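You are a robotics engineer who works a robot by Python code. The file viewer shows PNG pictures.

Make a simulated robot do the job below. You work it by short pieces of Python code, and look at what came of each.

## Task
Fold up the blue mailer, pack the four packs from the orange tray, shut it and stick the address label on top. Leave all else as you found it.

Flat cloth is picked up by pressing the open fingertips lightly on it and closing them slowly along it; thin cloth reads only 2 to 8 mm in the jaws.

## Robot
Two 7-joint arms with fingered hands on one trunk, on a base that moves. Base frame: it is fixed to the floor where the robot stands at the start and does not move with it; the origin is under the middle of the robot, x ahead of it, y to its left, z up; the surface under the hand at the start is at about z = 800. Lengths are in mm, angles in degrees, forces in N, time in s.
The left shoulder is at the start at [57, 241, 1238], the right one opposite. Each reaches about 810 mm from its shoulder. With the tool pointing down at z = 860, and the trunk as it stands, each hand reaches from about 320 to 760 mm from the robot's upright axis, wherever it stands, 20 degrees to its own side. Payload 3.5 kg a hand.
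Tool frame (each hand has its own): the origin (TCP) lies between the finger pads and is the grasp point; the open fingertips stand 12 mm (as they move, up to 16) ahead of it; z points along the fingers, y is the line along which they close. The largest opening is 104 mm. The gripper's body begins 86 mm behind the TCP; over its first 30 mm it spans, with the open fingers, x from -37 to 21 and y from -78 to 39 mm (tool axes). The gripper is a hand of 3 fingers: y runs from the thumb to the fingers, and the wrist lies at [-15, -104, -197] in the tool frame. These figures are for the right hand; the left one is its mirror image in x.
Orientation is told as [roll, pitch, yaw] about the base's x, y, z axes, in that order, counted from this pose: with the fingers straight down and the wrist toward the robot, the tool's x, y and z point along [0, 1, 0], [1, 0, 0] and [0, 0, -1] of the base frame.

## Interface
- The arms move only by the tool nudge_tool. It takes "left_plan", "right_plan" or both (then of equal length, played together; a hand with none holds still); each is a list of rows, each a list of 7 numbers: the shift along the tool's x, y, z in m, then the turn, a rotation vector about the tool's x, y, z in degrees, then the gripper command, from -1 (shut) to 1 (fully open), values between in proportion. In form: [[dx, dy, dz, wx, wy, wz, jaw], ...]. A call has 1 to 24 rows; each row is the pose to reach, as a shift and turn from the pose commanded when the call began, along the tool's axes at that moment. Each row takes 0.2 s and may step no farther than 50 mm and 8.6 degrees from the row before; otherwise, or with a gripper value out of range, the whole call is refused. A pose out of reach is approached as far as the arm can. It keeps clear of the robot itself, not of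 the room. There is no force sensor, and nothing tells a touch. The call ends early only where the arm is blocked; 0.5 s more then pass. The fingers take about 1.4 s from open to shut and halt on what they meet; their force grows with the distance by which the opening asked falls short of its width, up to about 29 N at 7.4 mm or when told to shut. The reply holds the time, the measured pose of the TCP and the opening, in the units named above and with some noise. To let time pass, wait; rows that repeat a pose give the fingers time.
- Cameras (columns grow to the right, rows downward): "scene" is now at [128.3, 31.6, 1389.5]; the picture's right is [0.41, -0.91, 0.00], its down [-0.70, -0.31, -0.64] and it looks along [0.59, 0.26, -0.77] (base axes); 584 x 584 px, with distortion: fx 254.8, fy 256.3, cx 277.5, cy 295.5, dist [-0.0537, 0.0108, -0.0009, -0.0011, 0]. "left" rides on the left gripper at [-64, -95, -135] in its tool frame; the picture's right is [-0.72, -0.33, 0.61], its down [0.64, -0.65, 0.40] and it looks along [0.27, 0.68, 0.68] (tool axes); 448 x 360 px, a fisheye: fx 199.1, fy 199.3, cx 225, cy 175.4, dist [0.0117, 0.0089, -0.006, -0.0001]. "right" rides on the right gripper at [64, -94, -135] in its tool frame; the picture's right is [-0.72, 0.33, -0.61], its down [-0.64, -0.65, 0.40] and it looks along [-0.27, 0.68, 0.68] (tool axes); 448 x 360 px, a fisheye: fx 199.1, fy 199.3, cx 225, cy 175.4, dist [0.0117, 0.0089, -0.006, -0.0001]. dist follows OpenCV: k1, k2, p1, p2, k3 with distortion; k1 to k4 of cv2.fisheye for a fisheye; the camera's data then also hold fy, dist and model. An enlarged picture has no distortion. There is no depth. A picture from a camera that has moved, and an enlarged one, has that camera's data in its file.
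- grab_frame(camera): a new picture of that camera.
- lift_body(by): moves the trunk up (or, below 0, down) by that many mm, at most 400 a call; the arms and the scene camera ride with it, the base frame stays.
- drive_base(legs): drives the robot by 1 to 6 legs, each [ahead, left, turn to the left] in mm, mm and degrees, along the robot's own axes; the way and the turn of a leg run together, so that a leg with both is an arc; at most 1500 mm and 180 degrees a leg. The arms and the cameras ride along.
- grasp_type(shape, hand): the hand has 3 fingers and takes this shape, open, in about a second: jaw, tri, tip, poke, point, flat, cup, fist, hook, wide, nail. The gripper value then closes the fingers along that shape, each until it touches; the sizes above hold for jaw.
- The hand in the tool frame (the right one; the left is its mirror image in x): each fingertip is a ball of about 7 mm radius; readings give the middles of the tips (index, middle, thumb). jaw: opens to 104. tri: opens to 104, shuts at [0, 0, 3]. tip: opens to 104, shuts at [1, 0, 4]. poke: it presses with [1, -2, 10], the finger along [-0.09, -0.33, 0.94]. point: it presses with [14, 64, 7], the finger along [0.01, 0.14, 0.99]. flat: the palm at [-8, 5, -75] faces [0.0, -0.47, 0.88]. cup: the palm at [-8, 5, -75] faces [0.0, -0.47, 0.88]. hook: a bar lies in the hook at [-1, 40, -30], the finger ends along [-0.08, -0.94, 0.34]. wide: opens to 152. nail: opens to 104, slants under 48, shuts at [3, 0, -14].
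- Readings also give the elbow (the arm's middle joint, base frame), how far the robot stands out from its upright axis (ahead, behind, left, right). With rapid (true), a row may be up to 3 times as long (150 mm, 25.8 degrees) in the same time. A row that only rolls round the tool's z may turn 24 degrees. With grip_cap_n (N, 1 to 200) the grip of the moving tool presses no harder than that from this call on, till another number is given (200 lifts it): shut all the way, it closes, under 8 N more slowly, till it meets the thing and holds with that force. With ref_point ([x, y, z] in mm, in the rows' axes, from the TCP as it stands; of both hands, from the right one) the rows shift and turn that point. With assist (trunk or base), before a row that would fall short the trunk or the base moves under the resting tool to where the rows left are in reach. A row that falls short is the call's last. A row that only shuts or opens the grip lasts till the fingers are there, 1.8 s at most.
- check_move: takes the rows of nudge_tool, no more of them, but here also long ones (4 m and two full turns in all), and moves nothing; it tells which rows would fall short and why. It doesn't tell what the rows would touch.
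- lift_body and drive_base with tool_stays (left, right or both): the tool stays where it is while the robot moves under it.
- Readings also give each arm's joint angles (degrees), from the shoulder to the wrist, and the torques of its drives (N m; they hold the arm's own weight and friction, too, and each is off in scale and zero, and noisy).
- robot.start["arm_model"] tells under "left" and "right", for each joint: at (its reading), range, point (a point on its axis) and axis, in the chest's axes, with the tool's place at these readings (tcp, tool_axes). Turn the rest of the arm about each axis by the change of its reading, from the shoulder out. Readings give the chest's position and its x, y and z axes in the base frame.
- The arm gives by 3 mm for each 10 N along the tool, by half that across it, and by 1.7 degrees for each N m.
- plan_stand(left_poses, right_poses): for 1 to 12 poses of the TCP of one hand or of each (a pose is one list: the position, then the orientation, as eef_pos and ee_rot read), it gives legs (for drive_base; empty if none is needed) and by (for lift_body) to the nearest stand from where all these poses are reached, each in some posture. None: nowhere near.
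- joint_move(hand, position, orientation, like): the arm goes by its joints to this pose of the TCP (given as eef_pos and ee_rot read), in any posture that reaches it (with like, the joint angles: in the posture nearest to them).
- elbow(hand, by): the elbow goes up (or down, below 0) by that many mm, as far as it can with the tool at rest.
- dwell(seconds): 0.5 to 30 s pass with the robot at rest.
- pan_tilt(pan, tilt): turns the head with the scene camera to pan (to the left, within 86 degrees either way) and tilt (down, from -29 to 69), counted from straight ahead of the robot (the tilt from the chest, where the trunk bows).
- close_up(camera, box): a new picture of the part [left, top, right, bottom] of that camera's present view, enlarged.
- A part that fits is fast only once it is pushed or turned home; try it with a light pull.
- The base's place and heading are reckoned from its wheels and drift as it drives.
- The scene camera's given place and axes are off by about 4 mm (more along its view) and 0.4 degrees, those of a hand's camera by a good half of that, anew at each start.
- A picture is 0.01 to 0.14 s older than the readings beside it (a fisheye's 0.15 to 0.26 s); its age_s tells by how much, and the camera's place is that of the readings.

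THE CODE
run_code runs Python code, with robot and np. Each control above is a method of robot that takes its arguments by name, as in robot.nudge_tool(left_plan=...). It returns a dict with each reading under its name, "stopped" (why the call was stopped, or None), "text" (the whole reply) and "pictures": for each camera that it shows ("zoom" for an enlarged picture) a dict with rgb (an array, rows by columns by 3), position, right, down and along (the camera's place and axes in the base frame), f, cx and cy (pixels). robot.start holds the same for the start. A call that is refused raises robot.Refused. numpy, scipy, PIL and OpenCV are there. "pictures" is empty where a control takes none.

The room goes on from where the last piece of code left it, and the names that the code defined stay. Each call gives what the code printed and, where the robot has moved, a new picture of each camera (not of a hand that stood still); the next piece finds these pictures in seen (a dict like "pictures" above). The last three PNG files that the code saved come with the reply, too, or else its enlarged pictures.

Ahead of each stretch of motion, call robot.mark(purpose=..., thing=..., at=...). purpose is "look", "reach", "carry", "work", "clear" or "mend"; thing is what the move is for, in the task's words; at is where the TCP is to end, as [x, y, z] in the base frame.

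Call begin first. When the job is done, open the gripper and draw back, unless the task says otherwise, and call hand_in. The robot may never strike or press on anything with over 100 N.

Request:
begin()

```text
The code runs in /workdir/runs/start0.
t: 0.0
left_eef_pos: [366.4, 292.4, 946.3]
left_ee_rot: [0.1, 0.0, 0.0]
left_grip_width: 103.7
left_shape: jaw
left_fingertips: [[-5.3, 58.1, 2.9], [10.7, 59.4, 3.5], [0.7, -58.9, 1.9]]
left_joint angles: [-1.0, 32.4, 4.8, 143.8, 26.5, -95.9, 23.1]
left_joint torques: [3.91, 5.38, 3.01, 3.46, -0.2, 0.57, 0.03]
left_elbow: [54.0, 405.0, 980.1]
right_eef_pos: [493.0, 12.9, 1021.3]
right_ee_rot: [-0.1, -0.1, 0.0]
right_grip_width: 103.9
right_shape: jaw
right_fingertips: [[5.7, 58.1, 3.2], [-11.3, 58.8, 3.5], [-0.1, -59.0, 1.0]]
right_joint angles: [77.4, 10.8, -73.6, 102.2, -143.3, 100.6, -102.3]
right_joint torques: [14.57, -1.07, 4.36, 1.29, -0.68, -0.19, 0.03]
right_elbow: [346.8, -270.2, 1146.7]
trunk travel left (down, up): [-334.0, 420.0]
robot x, y, heading: [0.3, -2.9, -0.2]
stands out: [569.0, 240.0, 476.0, 327.0]
chest position: [35.9, 0.0, 1239.9]
chest axes: [[0.9948, 0.0, -0.1017], [0.0, 1.0, 0.0], [0.1017, 0.0, 0.9948]]
head pan, tilt: [24.0, 50.0]
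at 0 s; pictures: scene, right, left
```

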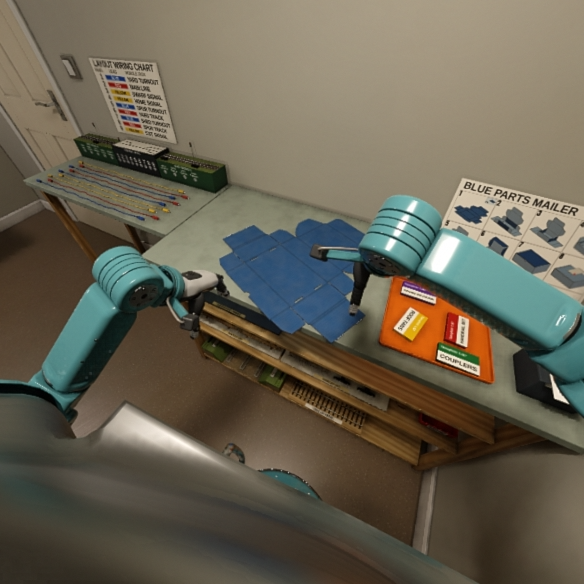

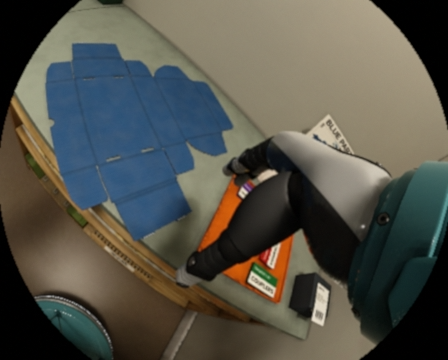

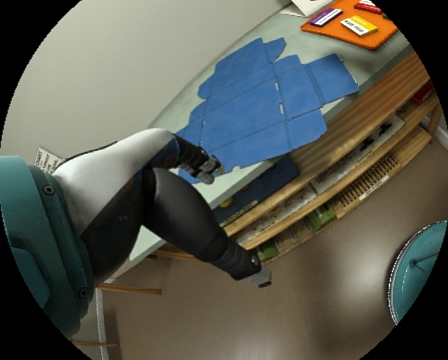

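```python
import numpy as np, json
from PIL import Image
print(robot.start.keys())
print(robot.start["arm_model"])
print({k:(v if k!='rgb' else v.shape) for k,v in robot.start['pictures']['scene'].items()})
r=robot.close_up(camera="scene", box=[200,200,390,360])
print(r['text'])
z=r['pictures']['zoom']; print({k:(v if k!='rgb' else v.shape) for k,v in z.items()})
r=robot.close_up(camera="scene", box=[430,160,584,314])
r=robot.close_up(camera="scene", box=[360,250,584,430])
```

```text
dict_keys(['stopped', 'text', 't', 'left_eef_pos', 'left_ee_rot', 'left_grip_width', 'left_shape', 'left_fingertips', 'left_joint angles', 'left_joint torques', 'left_elbow', 'right_eef_pos', 'right_ee_rot', 'right_grip_width', 'right_shape', 'right_fingertips', 'right_joint angles', 'right_joint torques', 'right_elbow', 'trunk travel left (down, up)', 'robot x, y, heading', 'stands out', 'chest position', 'chest axes', 'head pan, tilt', 'pictures', 'arm_model'])
{'left': {'at': [-1.01, 32.41, 4.85, 143.81, 26.51, -95.93, 23.11], 'range': [[-66.0, 170.0], [-23.0, 147.0], [-147.0, 147.0], [2.0, 144.0], [-164.0, 164.0], [-115.0, 115.0], [-172.0, 172.0]], 'point': [[20.0, 173.5, 0.0], [20.0, 240.5, 0.0], [18.7, 289.0, -76.4], [44.2, 404.2, -253.8], [120.5, 380.2, -205.3], [234.3, 306.3, -73.2], [271.6, 306.2, -113.6]], 'axis': [[0.0, -1.0, 0.0], [0.9998, 0.0, -0.0176], [0.0149, -0.5359, 0.8441], [0.0751, -0.8412, -0.5354], [-0.6007, 0.3904, -0.6977], [-0.2881, -0.9197, -0.2666], [-0.6797, 0.0003, 0.7335]], 'slides': [False, False, False, False, False, False, False], 'tcp': [358.2, 291.1, -258.9], 'tool_axes': [[0.0002, 1.0, -0.0002], [0.9948, -0.0002, 0.1014], [0.1014, -0.0002, -0.9948]]}, 'right': {'at': [77.35, 10.75, -73.56, 102.24, -143.32, 100.63, -102.25], 'range': [[-66.0, 170.0], [-23.0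, 147.0], [-147.0, 147.0], [2.0, 144.0], [-164.0, 164.0], [-115.0, 115.0], [-172.0, 172.0]], 'point': [[20.0, -173.5, 0.0], [20.0, -240.5, 0.0], [106.7, -257.4, -19.5], [315.9, -269.7, -58.1], [346.8, -183.6, -38.0], [352.0, -1.8, 14.5], [389.4, -1.8, -25.8]], 'axis': [[0.0, -1.0, 0.0], [-0.2189, 0.0, -0.9757], [0.9586, -0.1865, -0.2151], [0.1585, -0.278, 0.9474], [0.0278, 0.9604, 0.2771], [-0.7166, 0.2125, -0.6643], [0.6798, -0.0001, -0.7334]], 'slides': [False, False, False, False, False, False, False], 'tcp': [476.0, 13.3, -171.1], 'tool_axes': [[0.0002, 1.0, 0.0001], [0.9948, -0.0002, 0.1016], [0.1016, 0.0001, -0.9948]]}}
{'position': array([ 128.3,   31.6, 1389.5]), 'right': array([ 0.4068, -0.9135,  0.    ]), 'down': array([-0.7   , -0.3117, -0.6425]), 'along': array([ 0.5869,  0.2614, -0.7663]), 'f': 254.8, 'cx': 277.5, 'cy': 295.5, 'fy': 256.3, 'dist': array([-0.0537,  0.0108, -0.0009, -0.0011,  0.    ]), 'model': 'radial', 'age_s': 0.02, 'rgb': (584, 584, 3)}
3.03 times; it has an f, cx and cy of its own
{'position': array([ 128.3,   31.6, 1389.5]), 'right': array([ 0.4068, -0.9135,  0.    ]), 'down': array([-0.7   , -0.3117, -0.6425]), 'along': array([ 0.5869,  0.2614, -0.7663]), 'f': 771.5, 'cx': 236.8, 'cy': 339.4, 'age_s': 0.02, 'rgb': (584, 584, 3)}
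at 0 s; pictures: 002_zoom.png, 003_zoom.png, 004_zoom.png
```

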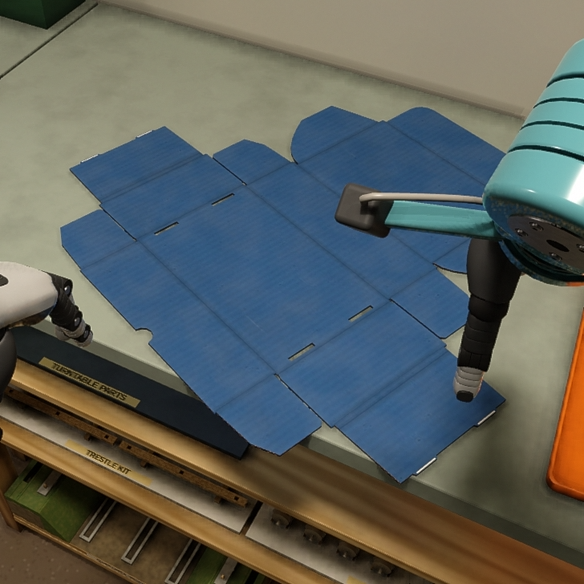

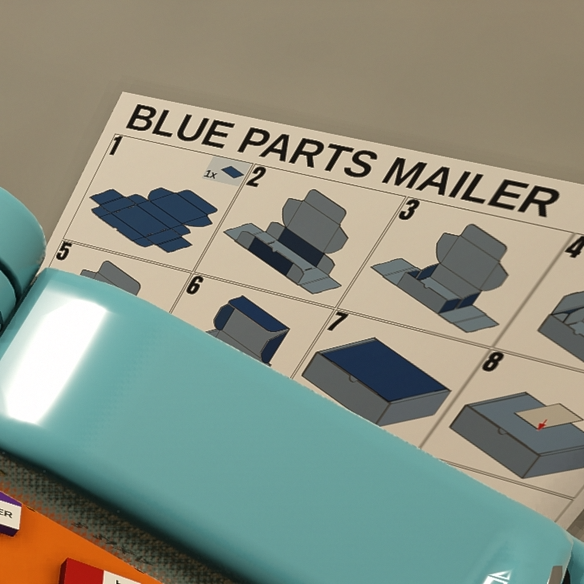

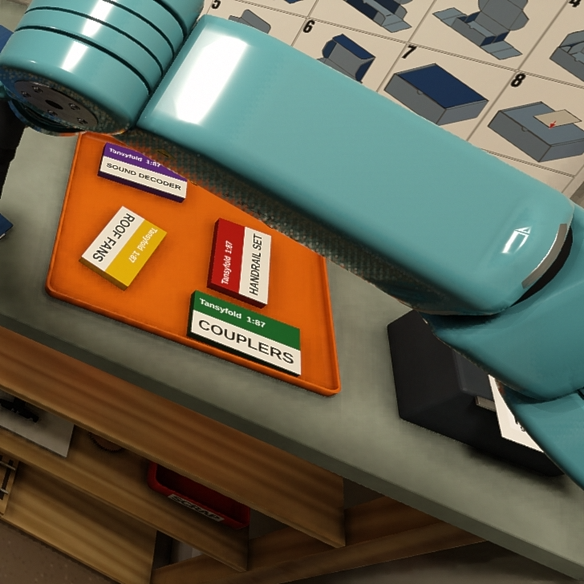

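```python
import os
print(os.listdir('.'))
r=robot.close_up(camera="scene", box=[450,185,530,265])
r=robot.close_up(camera="scene", box=[504,195,584,275])
r=robot.close_up(camera="right", box=[280,250,360,330])
```

```text
['now.json', '.link', '.new', '.mark', '.shown', 'printed.txt', 'pics']
at 0 s; pictures: 005_zoom.png, 006_zoom.png, 007_zoom.png
```

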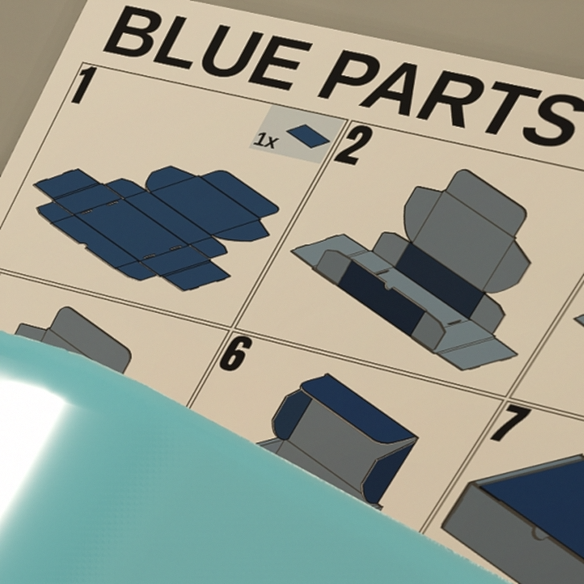

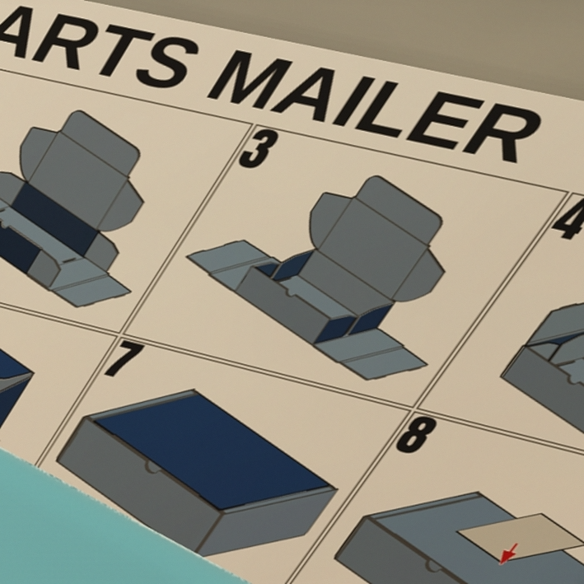

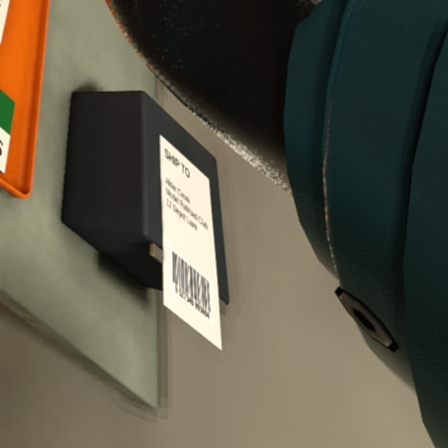

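```python
import cv2
from scipy.spatial.transform import Rotation as Rot
def camR(c): return np.array([c['right'],c['down'],c['along']],float)
def project(c,P):
    P=np.asarray(P,float); sh=P.shape[:-1]
    X=(P.reshape(-1,3)-np.array(c['position']))@camR(c).T
    f=c['f']; fy=c.get('fy',f); m=c.get('model',None)
    if m is None or 'dist' not in c:
        u=f*X[:,0]/X[:,2]+c['cx']; v=fy*X[:,1]/X[:,2]+c['cy']
        bad=X[:,2]<=0
    elif m=='radial':
        k1,k2,p1,p2,k3=c['dist']
        x=X[:,0]/X[:,2]; y=X[:,1]/X[:,2]; r2=x*x+y*y
        g=1+k1*r2+k2*r2**2+k3*r2**3
        u=f*(x*g+2*p1*x*y+p2*(r2+2*x*x))+c['cx']; v=fy*(y*g+p1*(r2+2*y*y)+2*p2*x*y)+c['cy']
        bad=X[:,2]<=0
    else:
        k=c['dist']; r=np.hypot(X[:,0],X[:,1])+1e-9; th=np.arctan2(r,X[:,2])
        td=th*(1+k[0]*th**2+k[1]*th**4+k[2]*th**6+k[3]*th**8)
        u=f*td*X[:,0]/r+c['cx']; v=fy*td*X[:,1]/r+c['cy']; bad=th>1.5
    u[bad]=-1e4; v[bad]=-1e4
    return np.stack([u,v],-1).reshape(*sh,2)
def ray(c,uv):
    uv=np.array(uv,float).reshape(-1,1,2); f=c['f']; fy=c.get('fy',f); m=c.get('model',None)
    K=np.array([[f,0,c['cx']],[0,fy,c['cy']],[0,0,1.]])
    if m is None or 'dist' not in c:
        n=cv2.undistortPoints(uv,K,None)
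    elif m=='radial':
        n=cv2.undistortPointsIter(uv,K,np.array(c['dist'],float),None,None,(3,100,1e-9))
    else:
        n=cv2.fisheye.undistortPoints(uv,K,np.array(c['dist'],float))
    n=n.reshape(-1,2); d=np.c_[n,np.ones(len(n))]@camR(c)
    return d/np.linalg.norm(d,axis=1,keepdims=True)
def onz(c,uv,z):
    d=ray(c,uv); p=np.array(c['position'])
    return p+d*((z-p[2])/d[:,2])[:,None]
def onplane(c,uv,p0,n):
    d=ray(c,uv); p=np.array(c['position']); n=np.array(n,float)
    return p+d*(((np.array(p0)-p)@n)/(d@n))[:,None]
def tri(obs):
    A=np.zeros((3,3)); b=np.zeros(3)
    for c,uv in obs:
        d=ray(c,[uv])[0]; M=np.eye(3)-np.outer(d,d); A+=M; b+=M@np.array(c['position'])
    P=np.linalg.solve(A,b)
    res=[np.linalg.norm(np.cross(P-np.array(c['position']),ray(c,[uv])[0])) for c,uv in obs]
    return P,np.round(res,1)
def ortho(c,xr,yr,z,s=2.0,grid=50):
    # image: up = +x, left = +y
    H=int((xr[1]-xr[0])*s); W=int((yr[1]-yr[0])*s)
    X=xr[1]-np.arange(H)/s; Y=yr[1]-np.arange(W)/s
    P=np.stack(np.broadcast_arrays(X[:,None],Y[None,:],np.array(float(z))),-1)
    uv=project(c,P).astype(np.float32)
    im=cv2.remap(c['rgb'],uv[...,0],uv[...,1],cv2.INTER_CUBIC)
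    if grid:
        for x in np.arange(np.ceil(xr[0]/grid)*grid,xr[1],grid):
            r=int(round((xr[1]-x)*s)); cv2.line(im,(0,r),(12,r),(255,255,0),1); cv2.putText(im,str(int(x)),(14,r+4),0,0.4,(255,255,0),1)
            for y in np.arange(np.ceil(yr[0]/grid)*grid,yr[1],grid):
                cv2.drawMarker(im,(int(round((yr[1]-y)*s)),r),(255,255,0),cv2.MARKER_CROSS,5,1)
        for y in np.arange(np.ceil(yr[0]/grid)*grid,yr[1],grid):
            q=int(round((yr[1]-y)*s)); cv2.line(im,(q,0),(q,12),(255,255,0),1); cv2.putText(im,str(int(y)),(q-12,24),0,0.4,(255,255,0),1)
    return im
def save(im,n): Image.fromarray(im).save(n)
zs=robot.close_up(camera="scene", box=[205,195,385,375])['pictures']['zoom']
zr=robot.close_up(camera="right", box=[25,30,245,250])['pictures']['zoom']
zl=robot.close_up(camera="left", box=[165,10,365,210])['pictures']['zoom']
print({k:(v if k!='rgb' else v.shape) for k,v in zr.items()})
for n,c in (('s',zs),('r',zr),('l',zl)):
    save(ortho(c,(380,860),(-80,480),801,1.8),f'o_{n}.png')
S0=dict(zs=zs,zr=zr,zl=zl)
```

```text
{'position': array([ 398.5,   79.2, 1156.4]), 'right': array([ 0.3254, -0.7194,  0.6136]), 'down': array([-0.6536, -0.6401, -0.4038]), 'along': array([ 0.6833, -0.2697, -0.6785]), 'f': 162.3, 'cx': 347.8, 'cy': 347.8, 'age_s': 0.178, 'rgb': (448, 448, 3)}
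at 0 s; pictures: o_s.png, o_r.png, o_l.png
```

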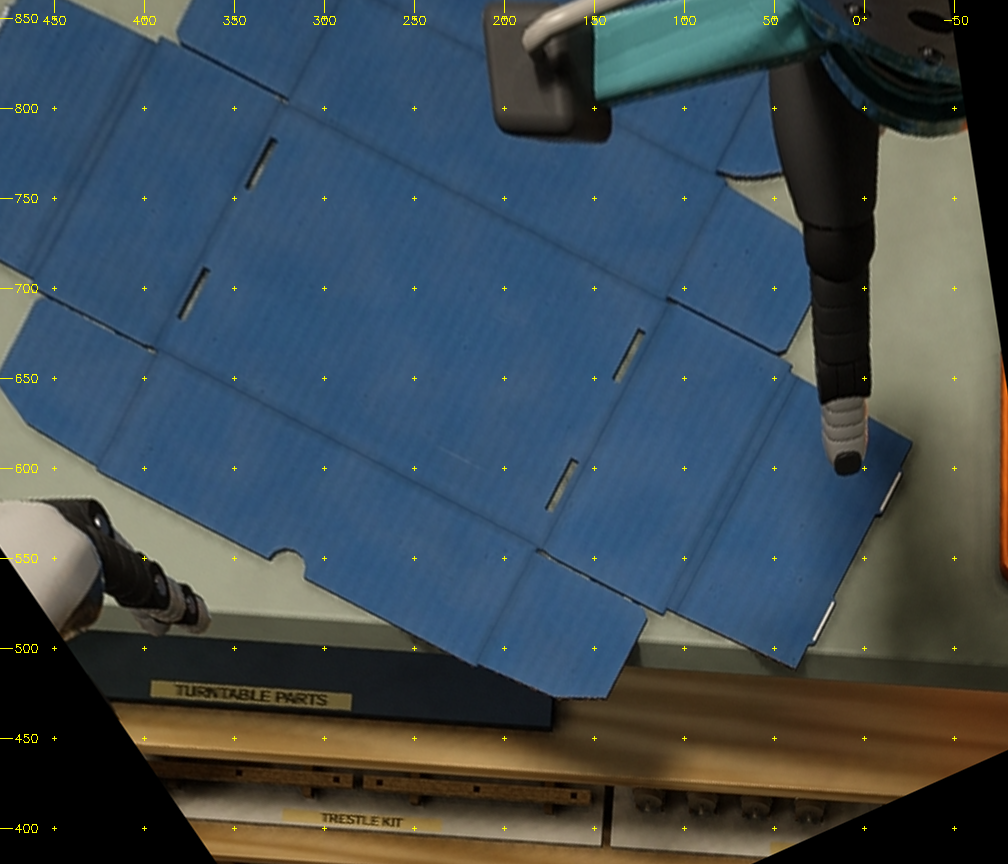

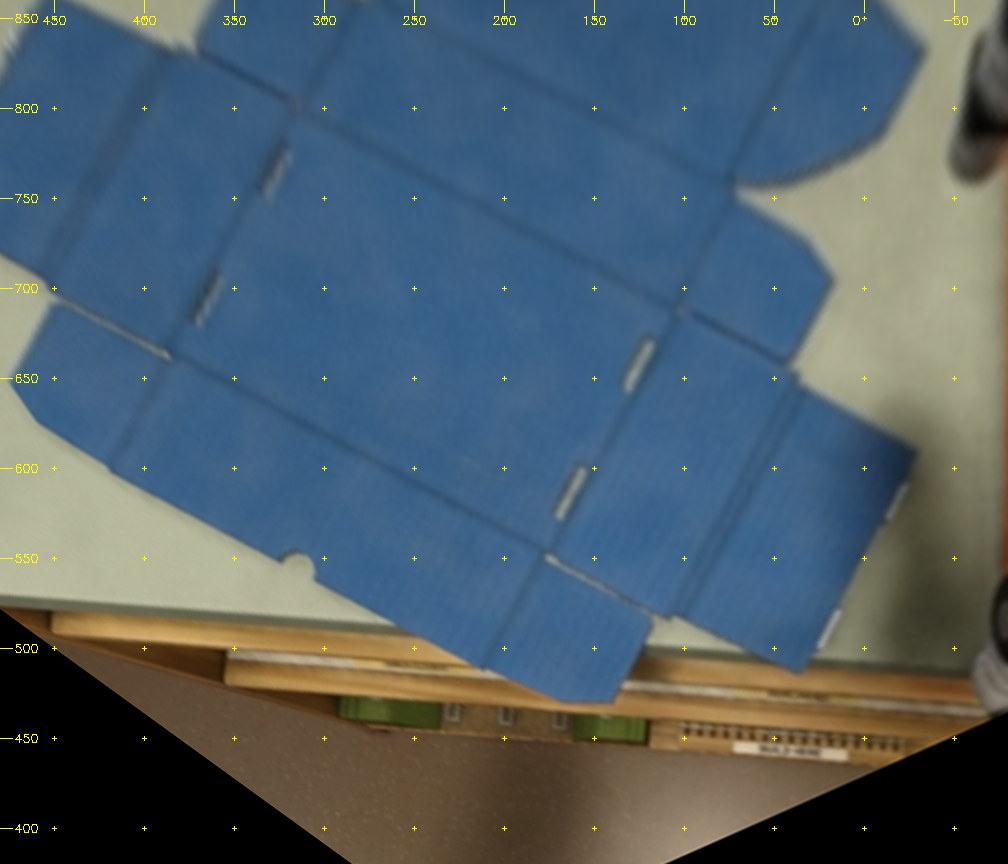

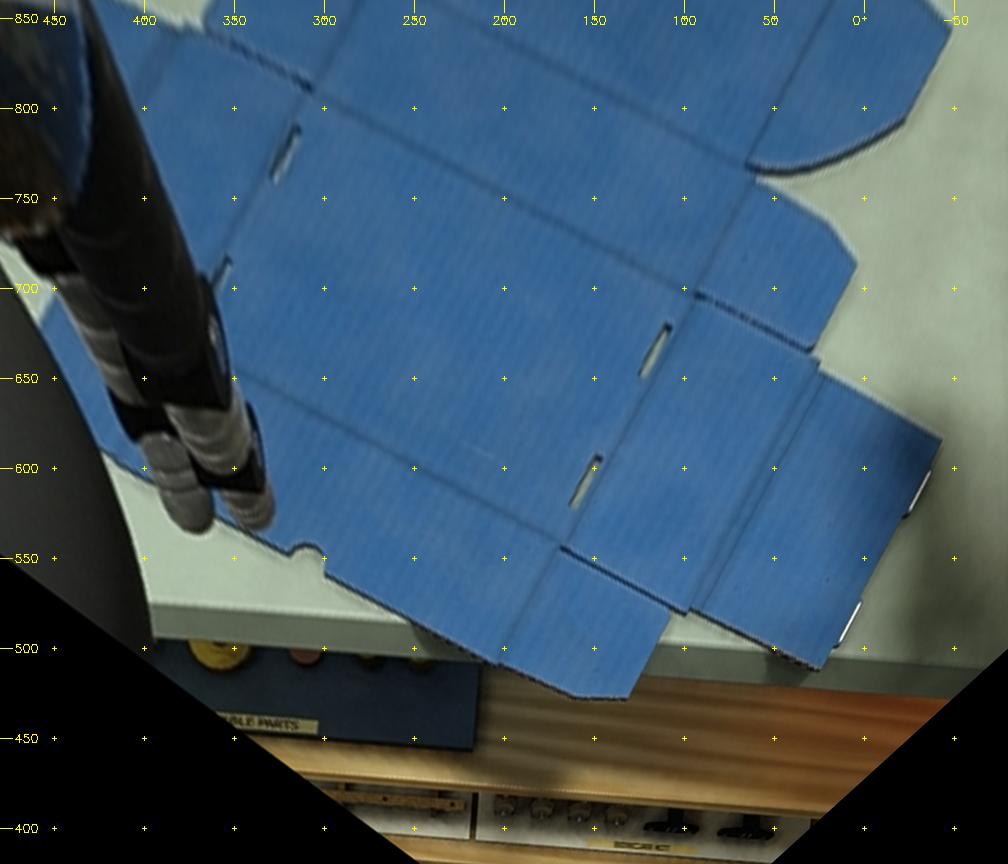

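```python
def o2w(px,xr=(380,860),yr=(-80,480),s=1.8,z=801): return np.array([xr[1]-px[1]/s,yr[1]-px[0]/s,z])
pts={'slotRF':((561.5,485),(571,492),(586,481)),'slotRB':((629,355),(638,365),(655.5,350)),'slotLB':((261.5,163),(276,173),(286.5,154)),
'cornRF':((795,668),(804,674),(821,669)),'cornRB':((912,442),(918,452),(942,440)),'earRF':((608,697),(613,702),(628,697))}
for k,v in pts.items():
    obs=[(c,project(c,o2w(p))) for c,p in zip((zs,zr,zl),v)]
    print(k,*tri(obs), tri(obs[1:])[0].round(1))
```

```text
slotRF [576.01384294 160.30255822 818.26688402] [3.7 2.2 2.7] [578.5 158.6 814.6]
slotRB [642.4797322  124.22780926 820.41001   ] [3.4 1.3 2.9] [644.6 122.6 816.9]
slotLB [749.17766699 319.32402585 816.636528  ] [6.5 2.9 3.6] [748.4 316.  815.8]
cornRF [479.29937497  35.99344825 816.45483036] [2.2 2.5 2.9] [481.1  33.4 812.6]
cornRB [596.74100843 -25.26687896 819.63035528] [1.8 1.5 3.2] [597.1 -26.3 817.8]
earRF [465.12115666 137.38972239 814.5391355 ] [2.3 2.1 2.6] [466.3 136.1 812.3]
at 0 s; pictures: none, as the robot has not moved
```

```python
sc=robot.grab_frame(camera="scene")['pictures']['scene']
rc=robot.grab_frame(camera="right")['pictures']['right']
lc=robot.grab_frame(camera="left")['pictures']['left']
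zs2=robot.close_up(camera="scene", box=[180,170,400,390])['pictures']['zoom']
save(ortho(sc,(350,1250),(-600,800),816,0.9,100),'a.png')
save(ortho(zs2,(420,1120),(-120,600),816,1.5),'b.png')
save(ortho(zr,(420,1120),(-120,600),816,1.5),'c.png')
```

```text
at 0 s; pictures: a.png, b.png, c.png
```

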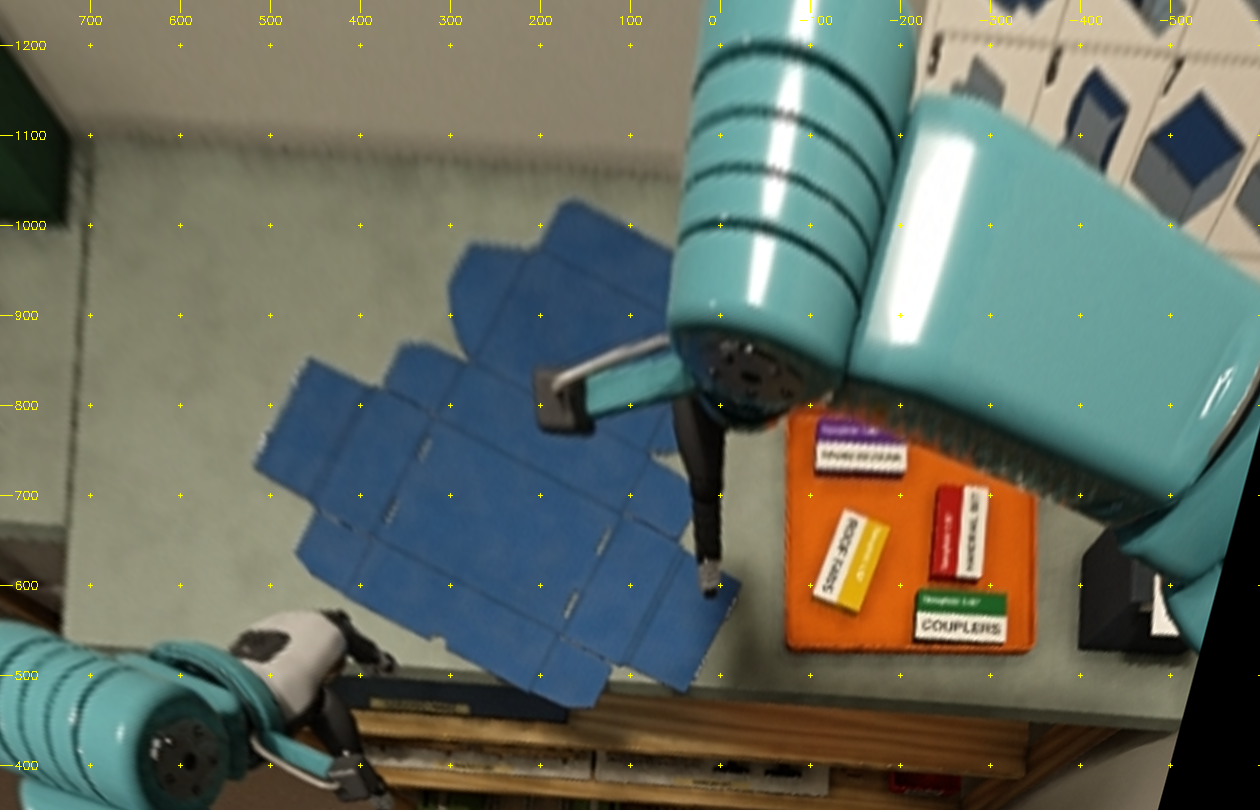

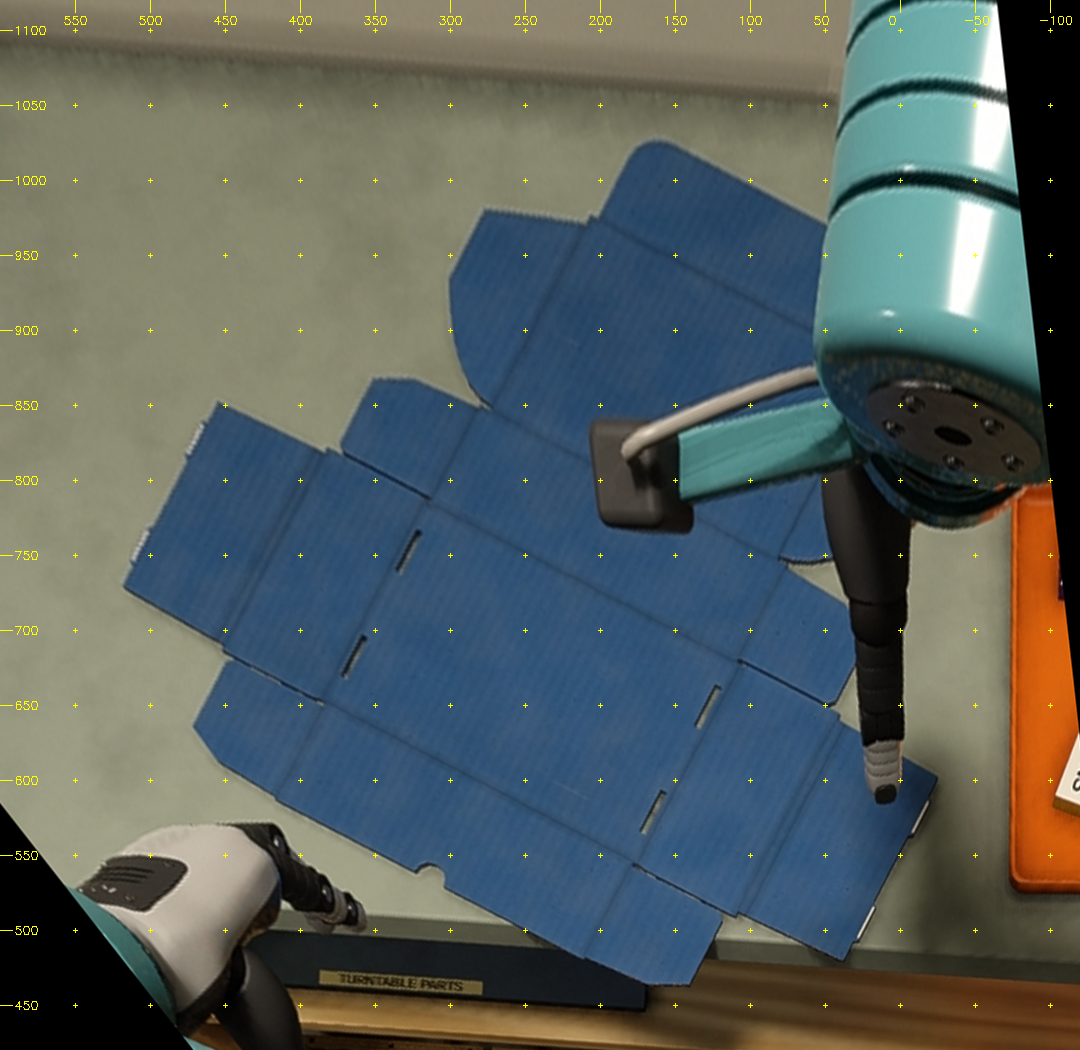

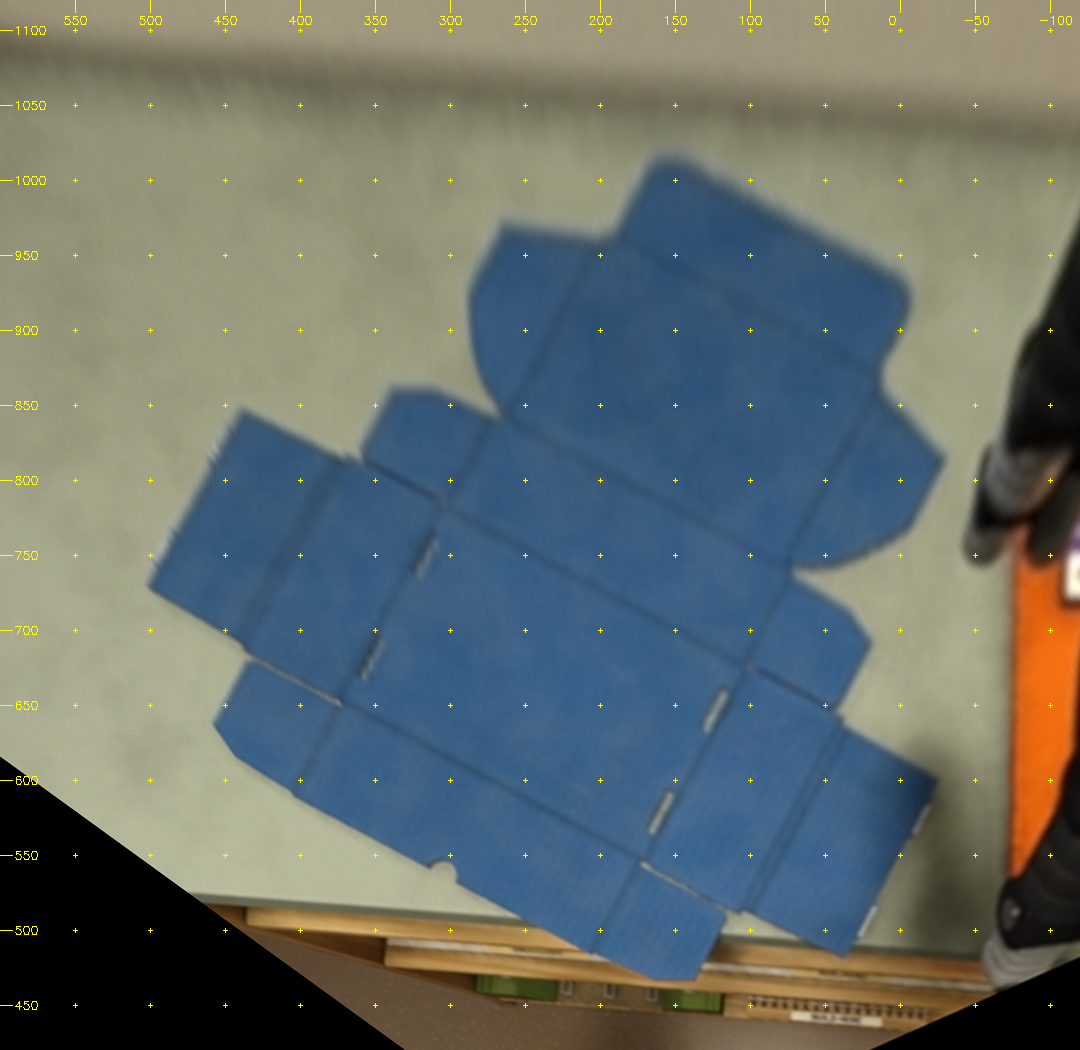

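```python
def zoom_at(cam,P,half,c=None):
    c=c or robot.grab_frame(camera=cam)['pictures'][cam]
    u,v=project(c,P); H,W=c['rgb'].shape[:2]
    u=min(max(u,half),W-half); v=min(max(v,half),H-half)
    return robot.close_up(camera=cam,box=[int(u-half),int(v-half),int(u+half),int(v+half)])['pictures']['zoom']
ims=[zoom_at('scene',P,48)['rgb'] for P in ([540,80,816],[760,420,816],[900,230,816],[580,330,816])]
save(np.vstack([np.hstack(ims[:2]),np.hstack(ims[2:])]),'a.png')
ims=[zoom_at('left',P,37)['rgb'] for P in ([520,80,816],[740,20,816],[900,50,816],[530,260,816])]
save(cv2.resize(np.vstack([np.hstack(ims[:2]),np.hstack(ims[2:])]),None,fx=1.3,fy=1.3),'b.png')
ims=[zoom_at('right',P,37)['rgb'] for P in ([540,50,816],[740,20,816],[700,420,816],[500,170,816])]
save(cv2.resize(np.vstack([np.hstack(ims[:2]),np.hstack(ims[2:])]),None,fx=1.3,fy=1.3),'c.png')
```

```text
at 0 s; pictures: a.png, b.png, c.png
```

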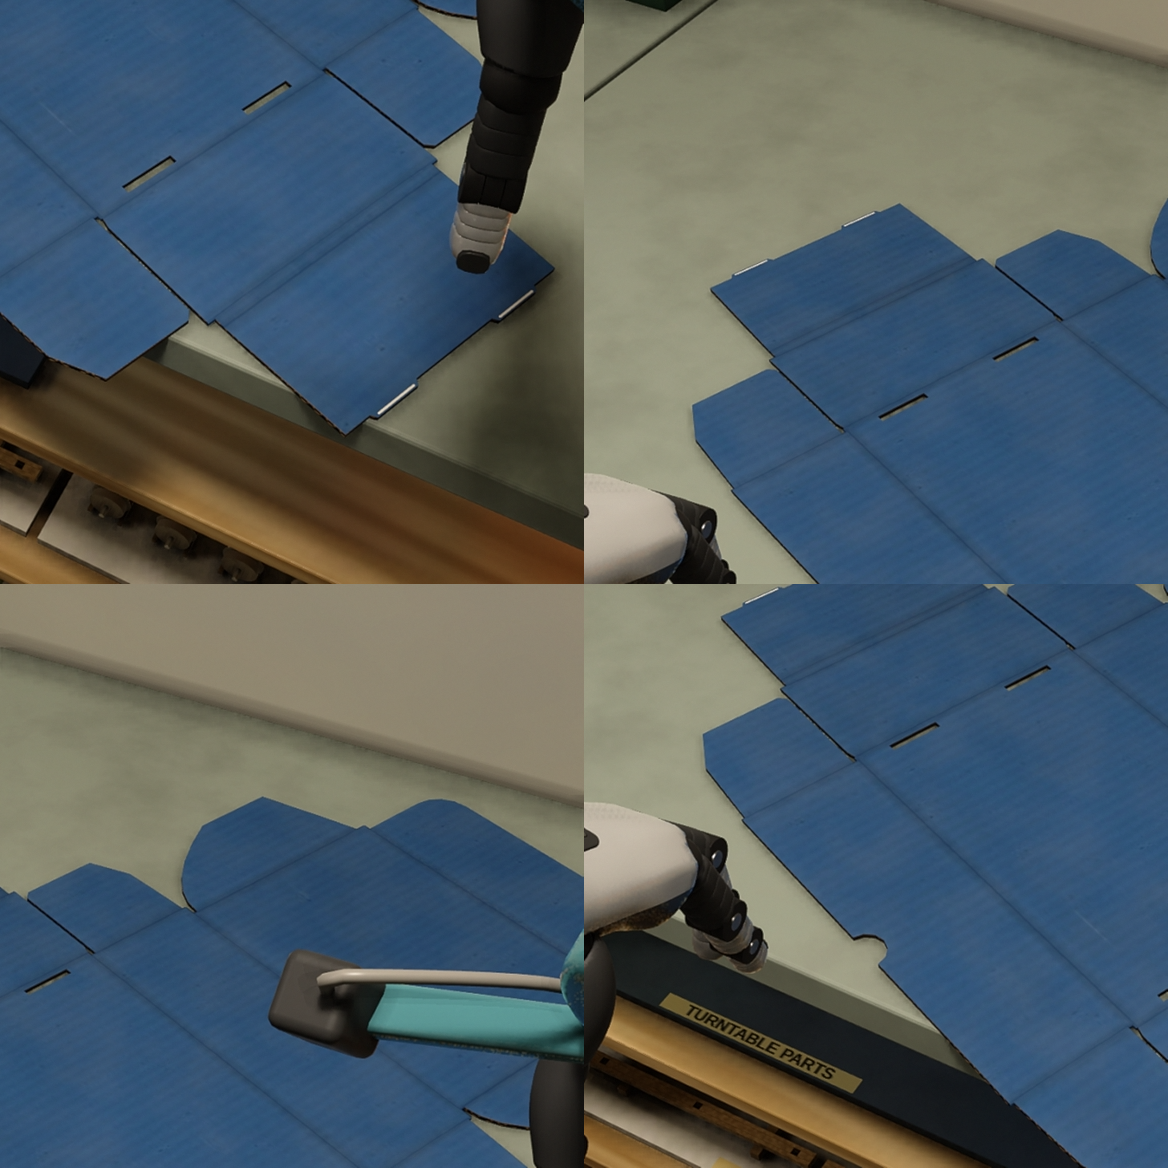

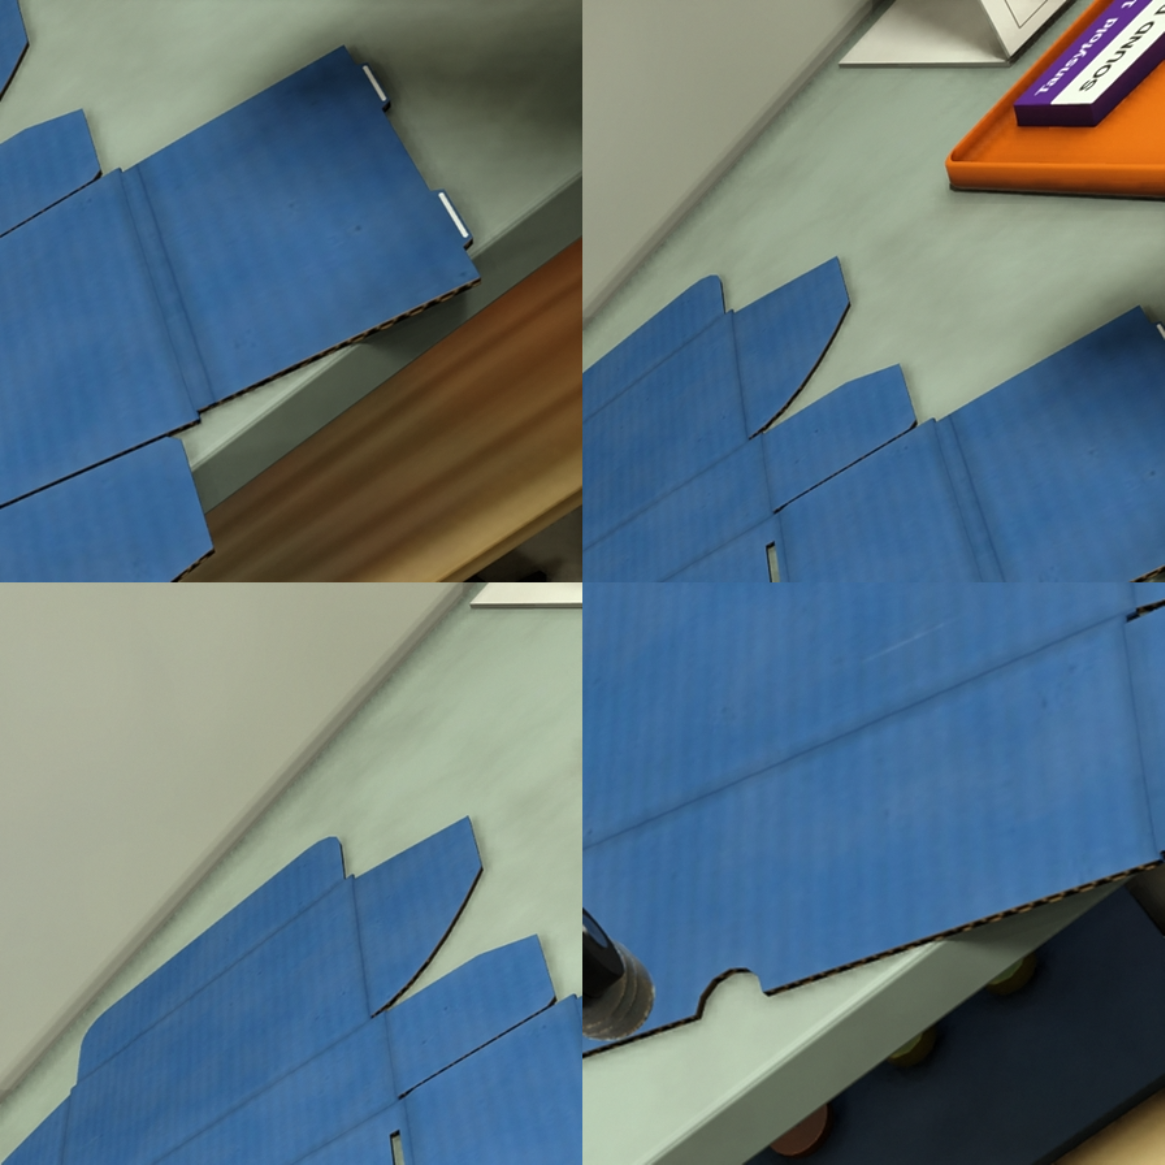

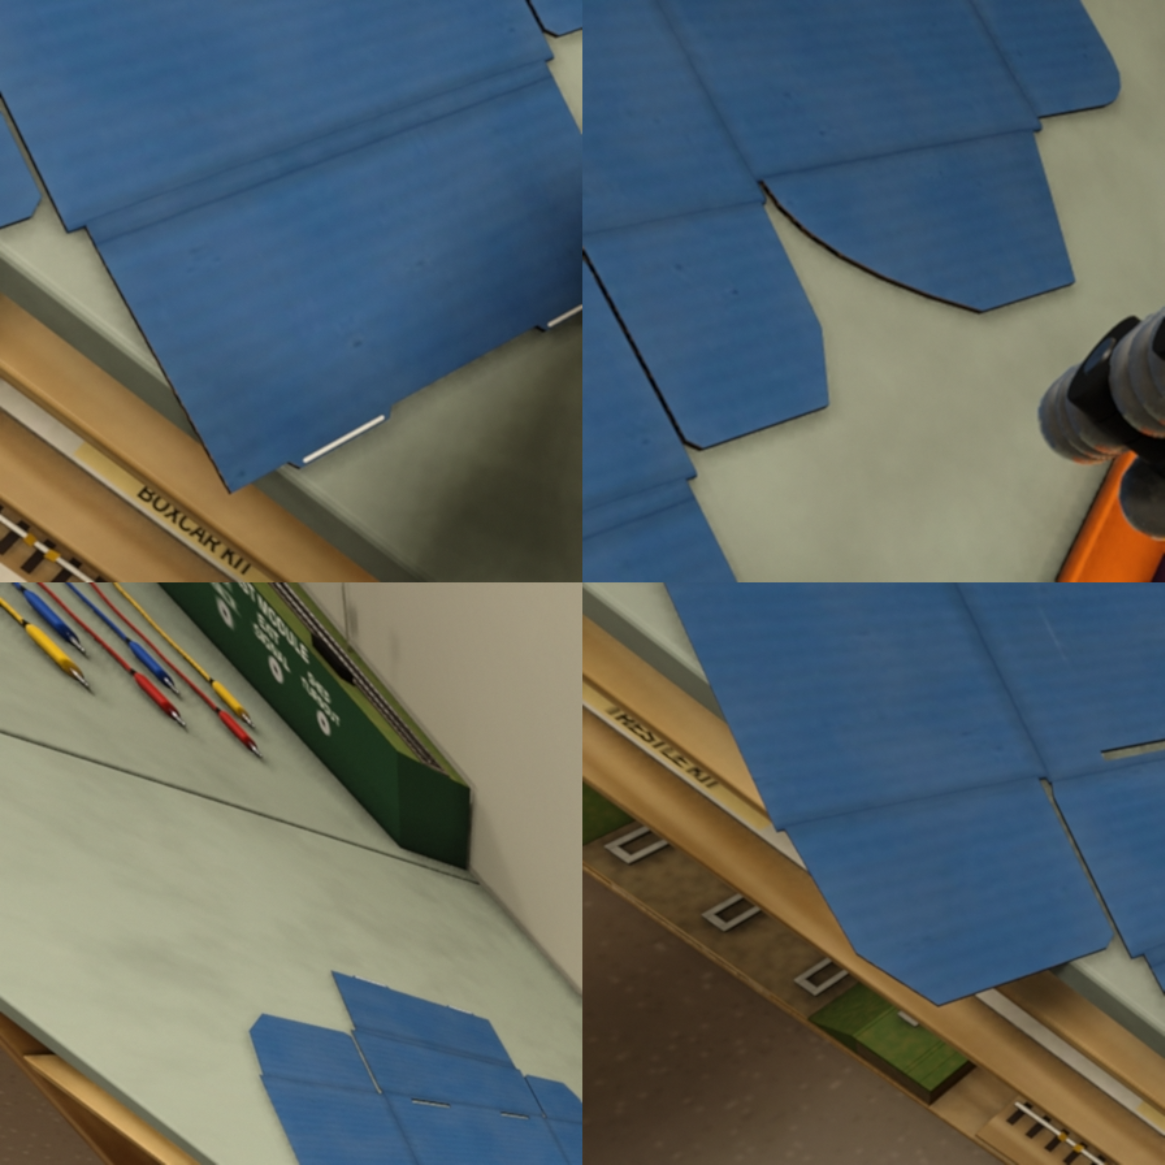

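```python
print([a for a in dir(robot) if not a.startswith('_')])
a=robot.close_up(camera='scene',box=[140,245,240,345])['pictures']['zoom']['rgb']
b=robot.close_up(camera='scene',box=[300,190,440,330])['pictures']['zoom']['rgb']
save(np.hstack([a,b]),'a.png')
a=robot.close_up(camera='right',box=[165,240,235,310])['pictures']['zoom']['rgb']
b=robot.close_up(camera='right',box=[210,125,280,195])['pictures']['zoom']['rgb']
c=robot.close_up(camera='left',box=[215,235,285,305])['pictures']['zoom']['rgb']
d=robot.close_up(camera='left',box=[165,125,235,195])['pictures']['zoom']['rgb']
save(np.vstack([np.hstack([a,b]),np.hstack([c,d])]),'b.png')
```

```text
['Refused', 'start']
at 0 s; pictures: a.png, b.png
```

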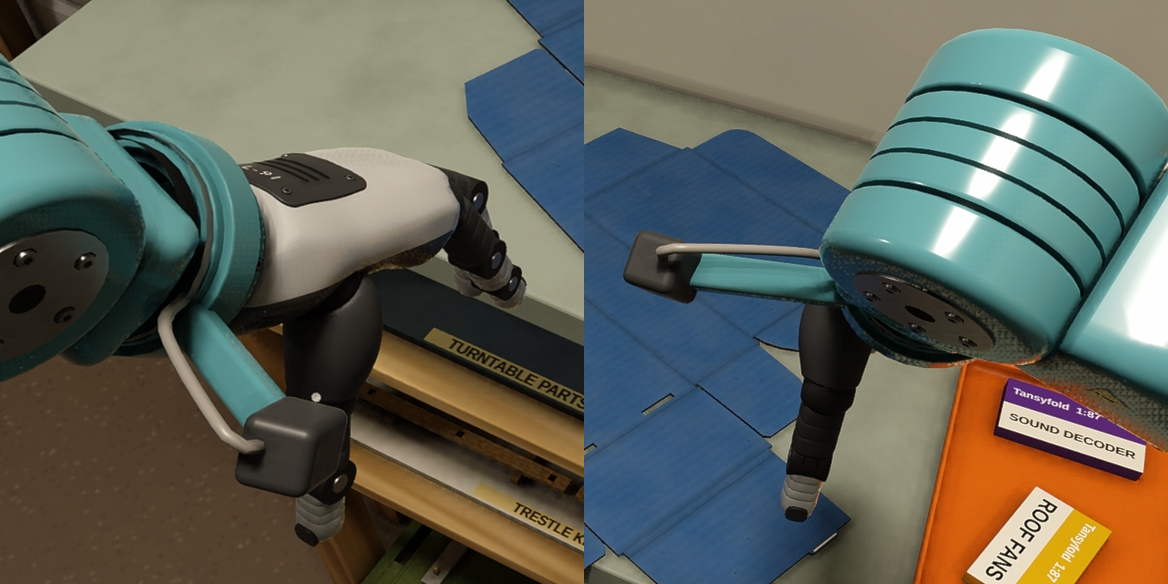

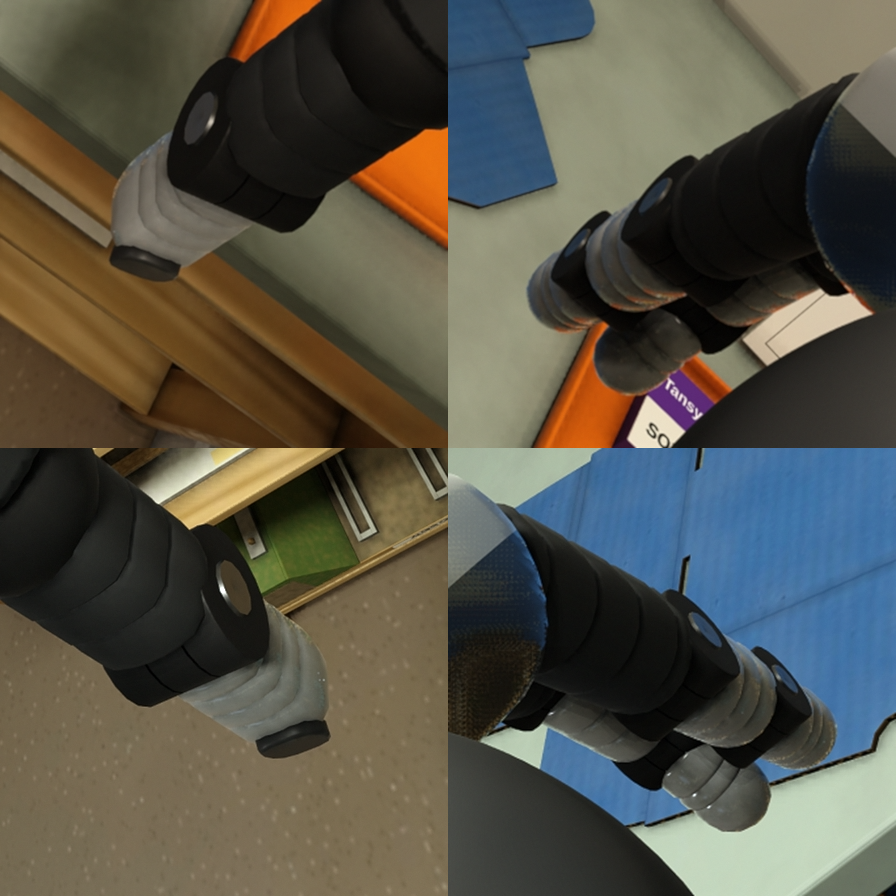

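```python
def zooms(cam,Ps,half):
    c=robot.grab_frame(camera=cam)['pictures'][cam]
    return [zoom_at(cam,P,half,c) for P in Ps]
def Bmat(yaw):  # box frame: columns a (toward the back), b (to the left), up
    return Rot.from_euler('z',yaw,degrees=True).as_matrix()
def mosaic(cs,org,yaw,ar,br,s,h=0):
    H=int((ar[1]-ar[0])*s); W=int((br[1]-br[0])*s)
    A=ar[1]-np.arange(H)/s; B=br[1]-np.arange(W)/s
    L=np.stack(np.broadcast_arrays(A[:,None],B[None,:],np.array(float(h))),-1)
    P=L@Bmat(yaw).T+np.array(org)
    out=np.zeros((H,W,3),np.uint8); best=np.full((H,W),-1e9)
    for c in cs:
        uv=project(c,P).astype(np.float32); h_,w_=c['rgb'].shape[:2]
        sc_=np.minimum(np.minimum(uv[...,0],w_-1-uv[...,0]),np.minimum(uv[...,1],h_-1-uv[...,1]))
        im=cv2.remap(c['rgb'],uv[...,0],uv[...,1],cv2.INTER_CUBIC)
        m=(sc_>best)&(sc_>0); out[m]=im[m]; best[m]=sc_[m]
    return out
def ticks(im,ar,br,s,g=50):
    for a in np.arange(np.ceil(ar[0]/g)*g,ar[1],g):
        r=int(round((ar[1]-a)*s)); cv2.putText(im,str(int(a)),(2,r+4),0,0.4,(255,255,0),1)
        for b in np.arange(np.ceil(br[0]/g)*g,br[1],g):
            cv2.drawMarker(im,(int(round((br[1]-b)*s)),r),(255,255,0),cv2.MARKER_CROSS,5,1)
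    for b in np.arange(np.ceil(br[0]/g)*g,br[1],g):
        cv2.putText(im,str(int(b)),(int(round((br[1]-b)*s))-12,12),0,0.4,(255,255,0),1)
    return im
org0=np.array([665,243,816.]); yaw0=-27.5
Ls=[(0,0),(0,200),(0,-200),(-110,120),(-110,-120),(120,130),(120,-130),(250,100),(250,-100),(330,0)]
Ps=[Bmat(yaw0)@np.array([a,b,0])+org0 for a,b in Ls]
ZS=zooms('scene',Ps,48); ZR=zooms('right',Ps,45); ZL=zooms('left',Ps,40)
ar=(-170,380); br=(-290,290)
for n,cs in (('a',ZS),('b',ZR),('c',ZL)):
    save(ticks(mosaic(cs,org0,yaw0,ar,br,2),ar,br,2),n+'.png')
```

```text
at 0 s; pictures: a.png, b.png, c.png
```

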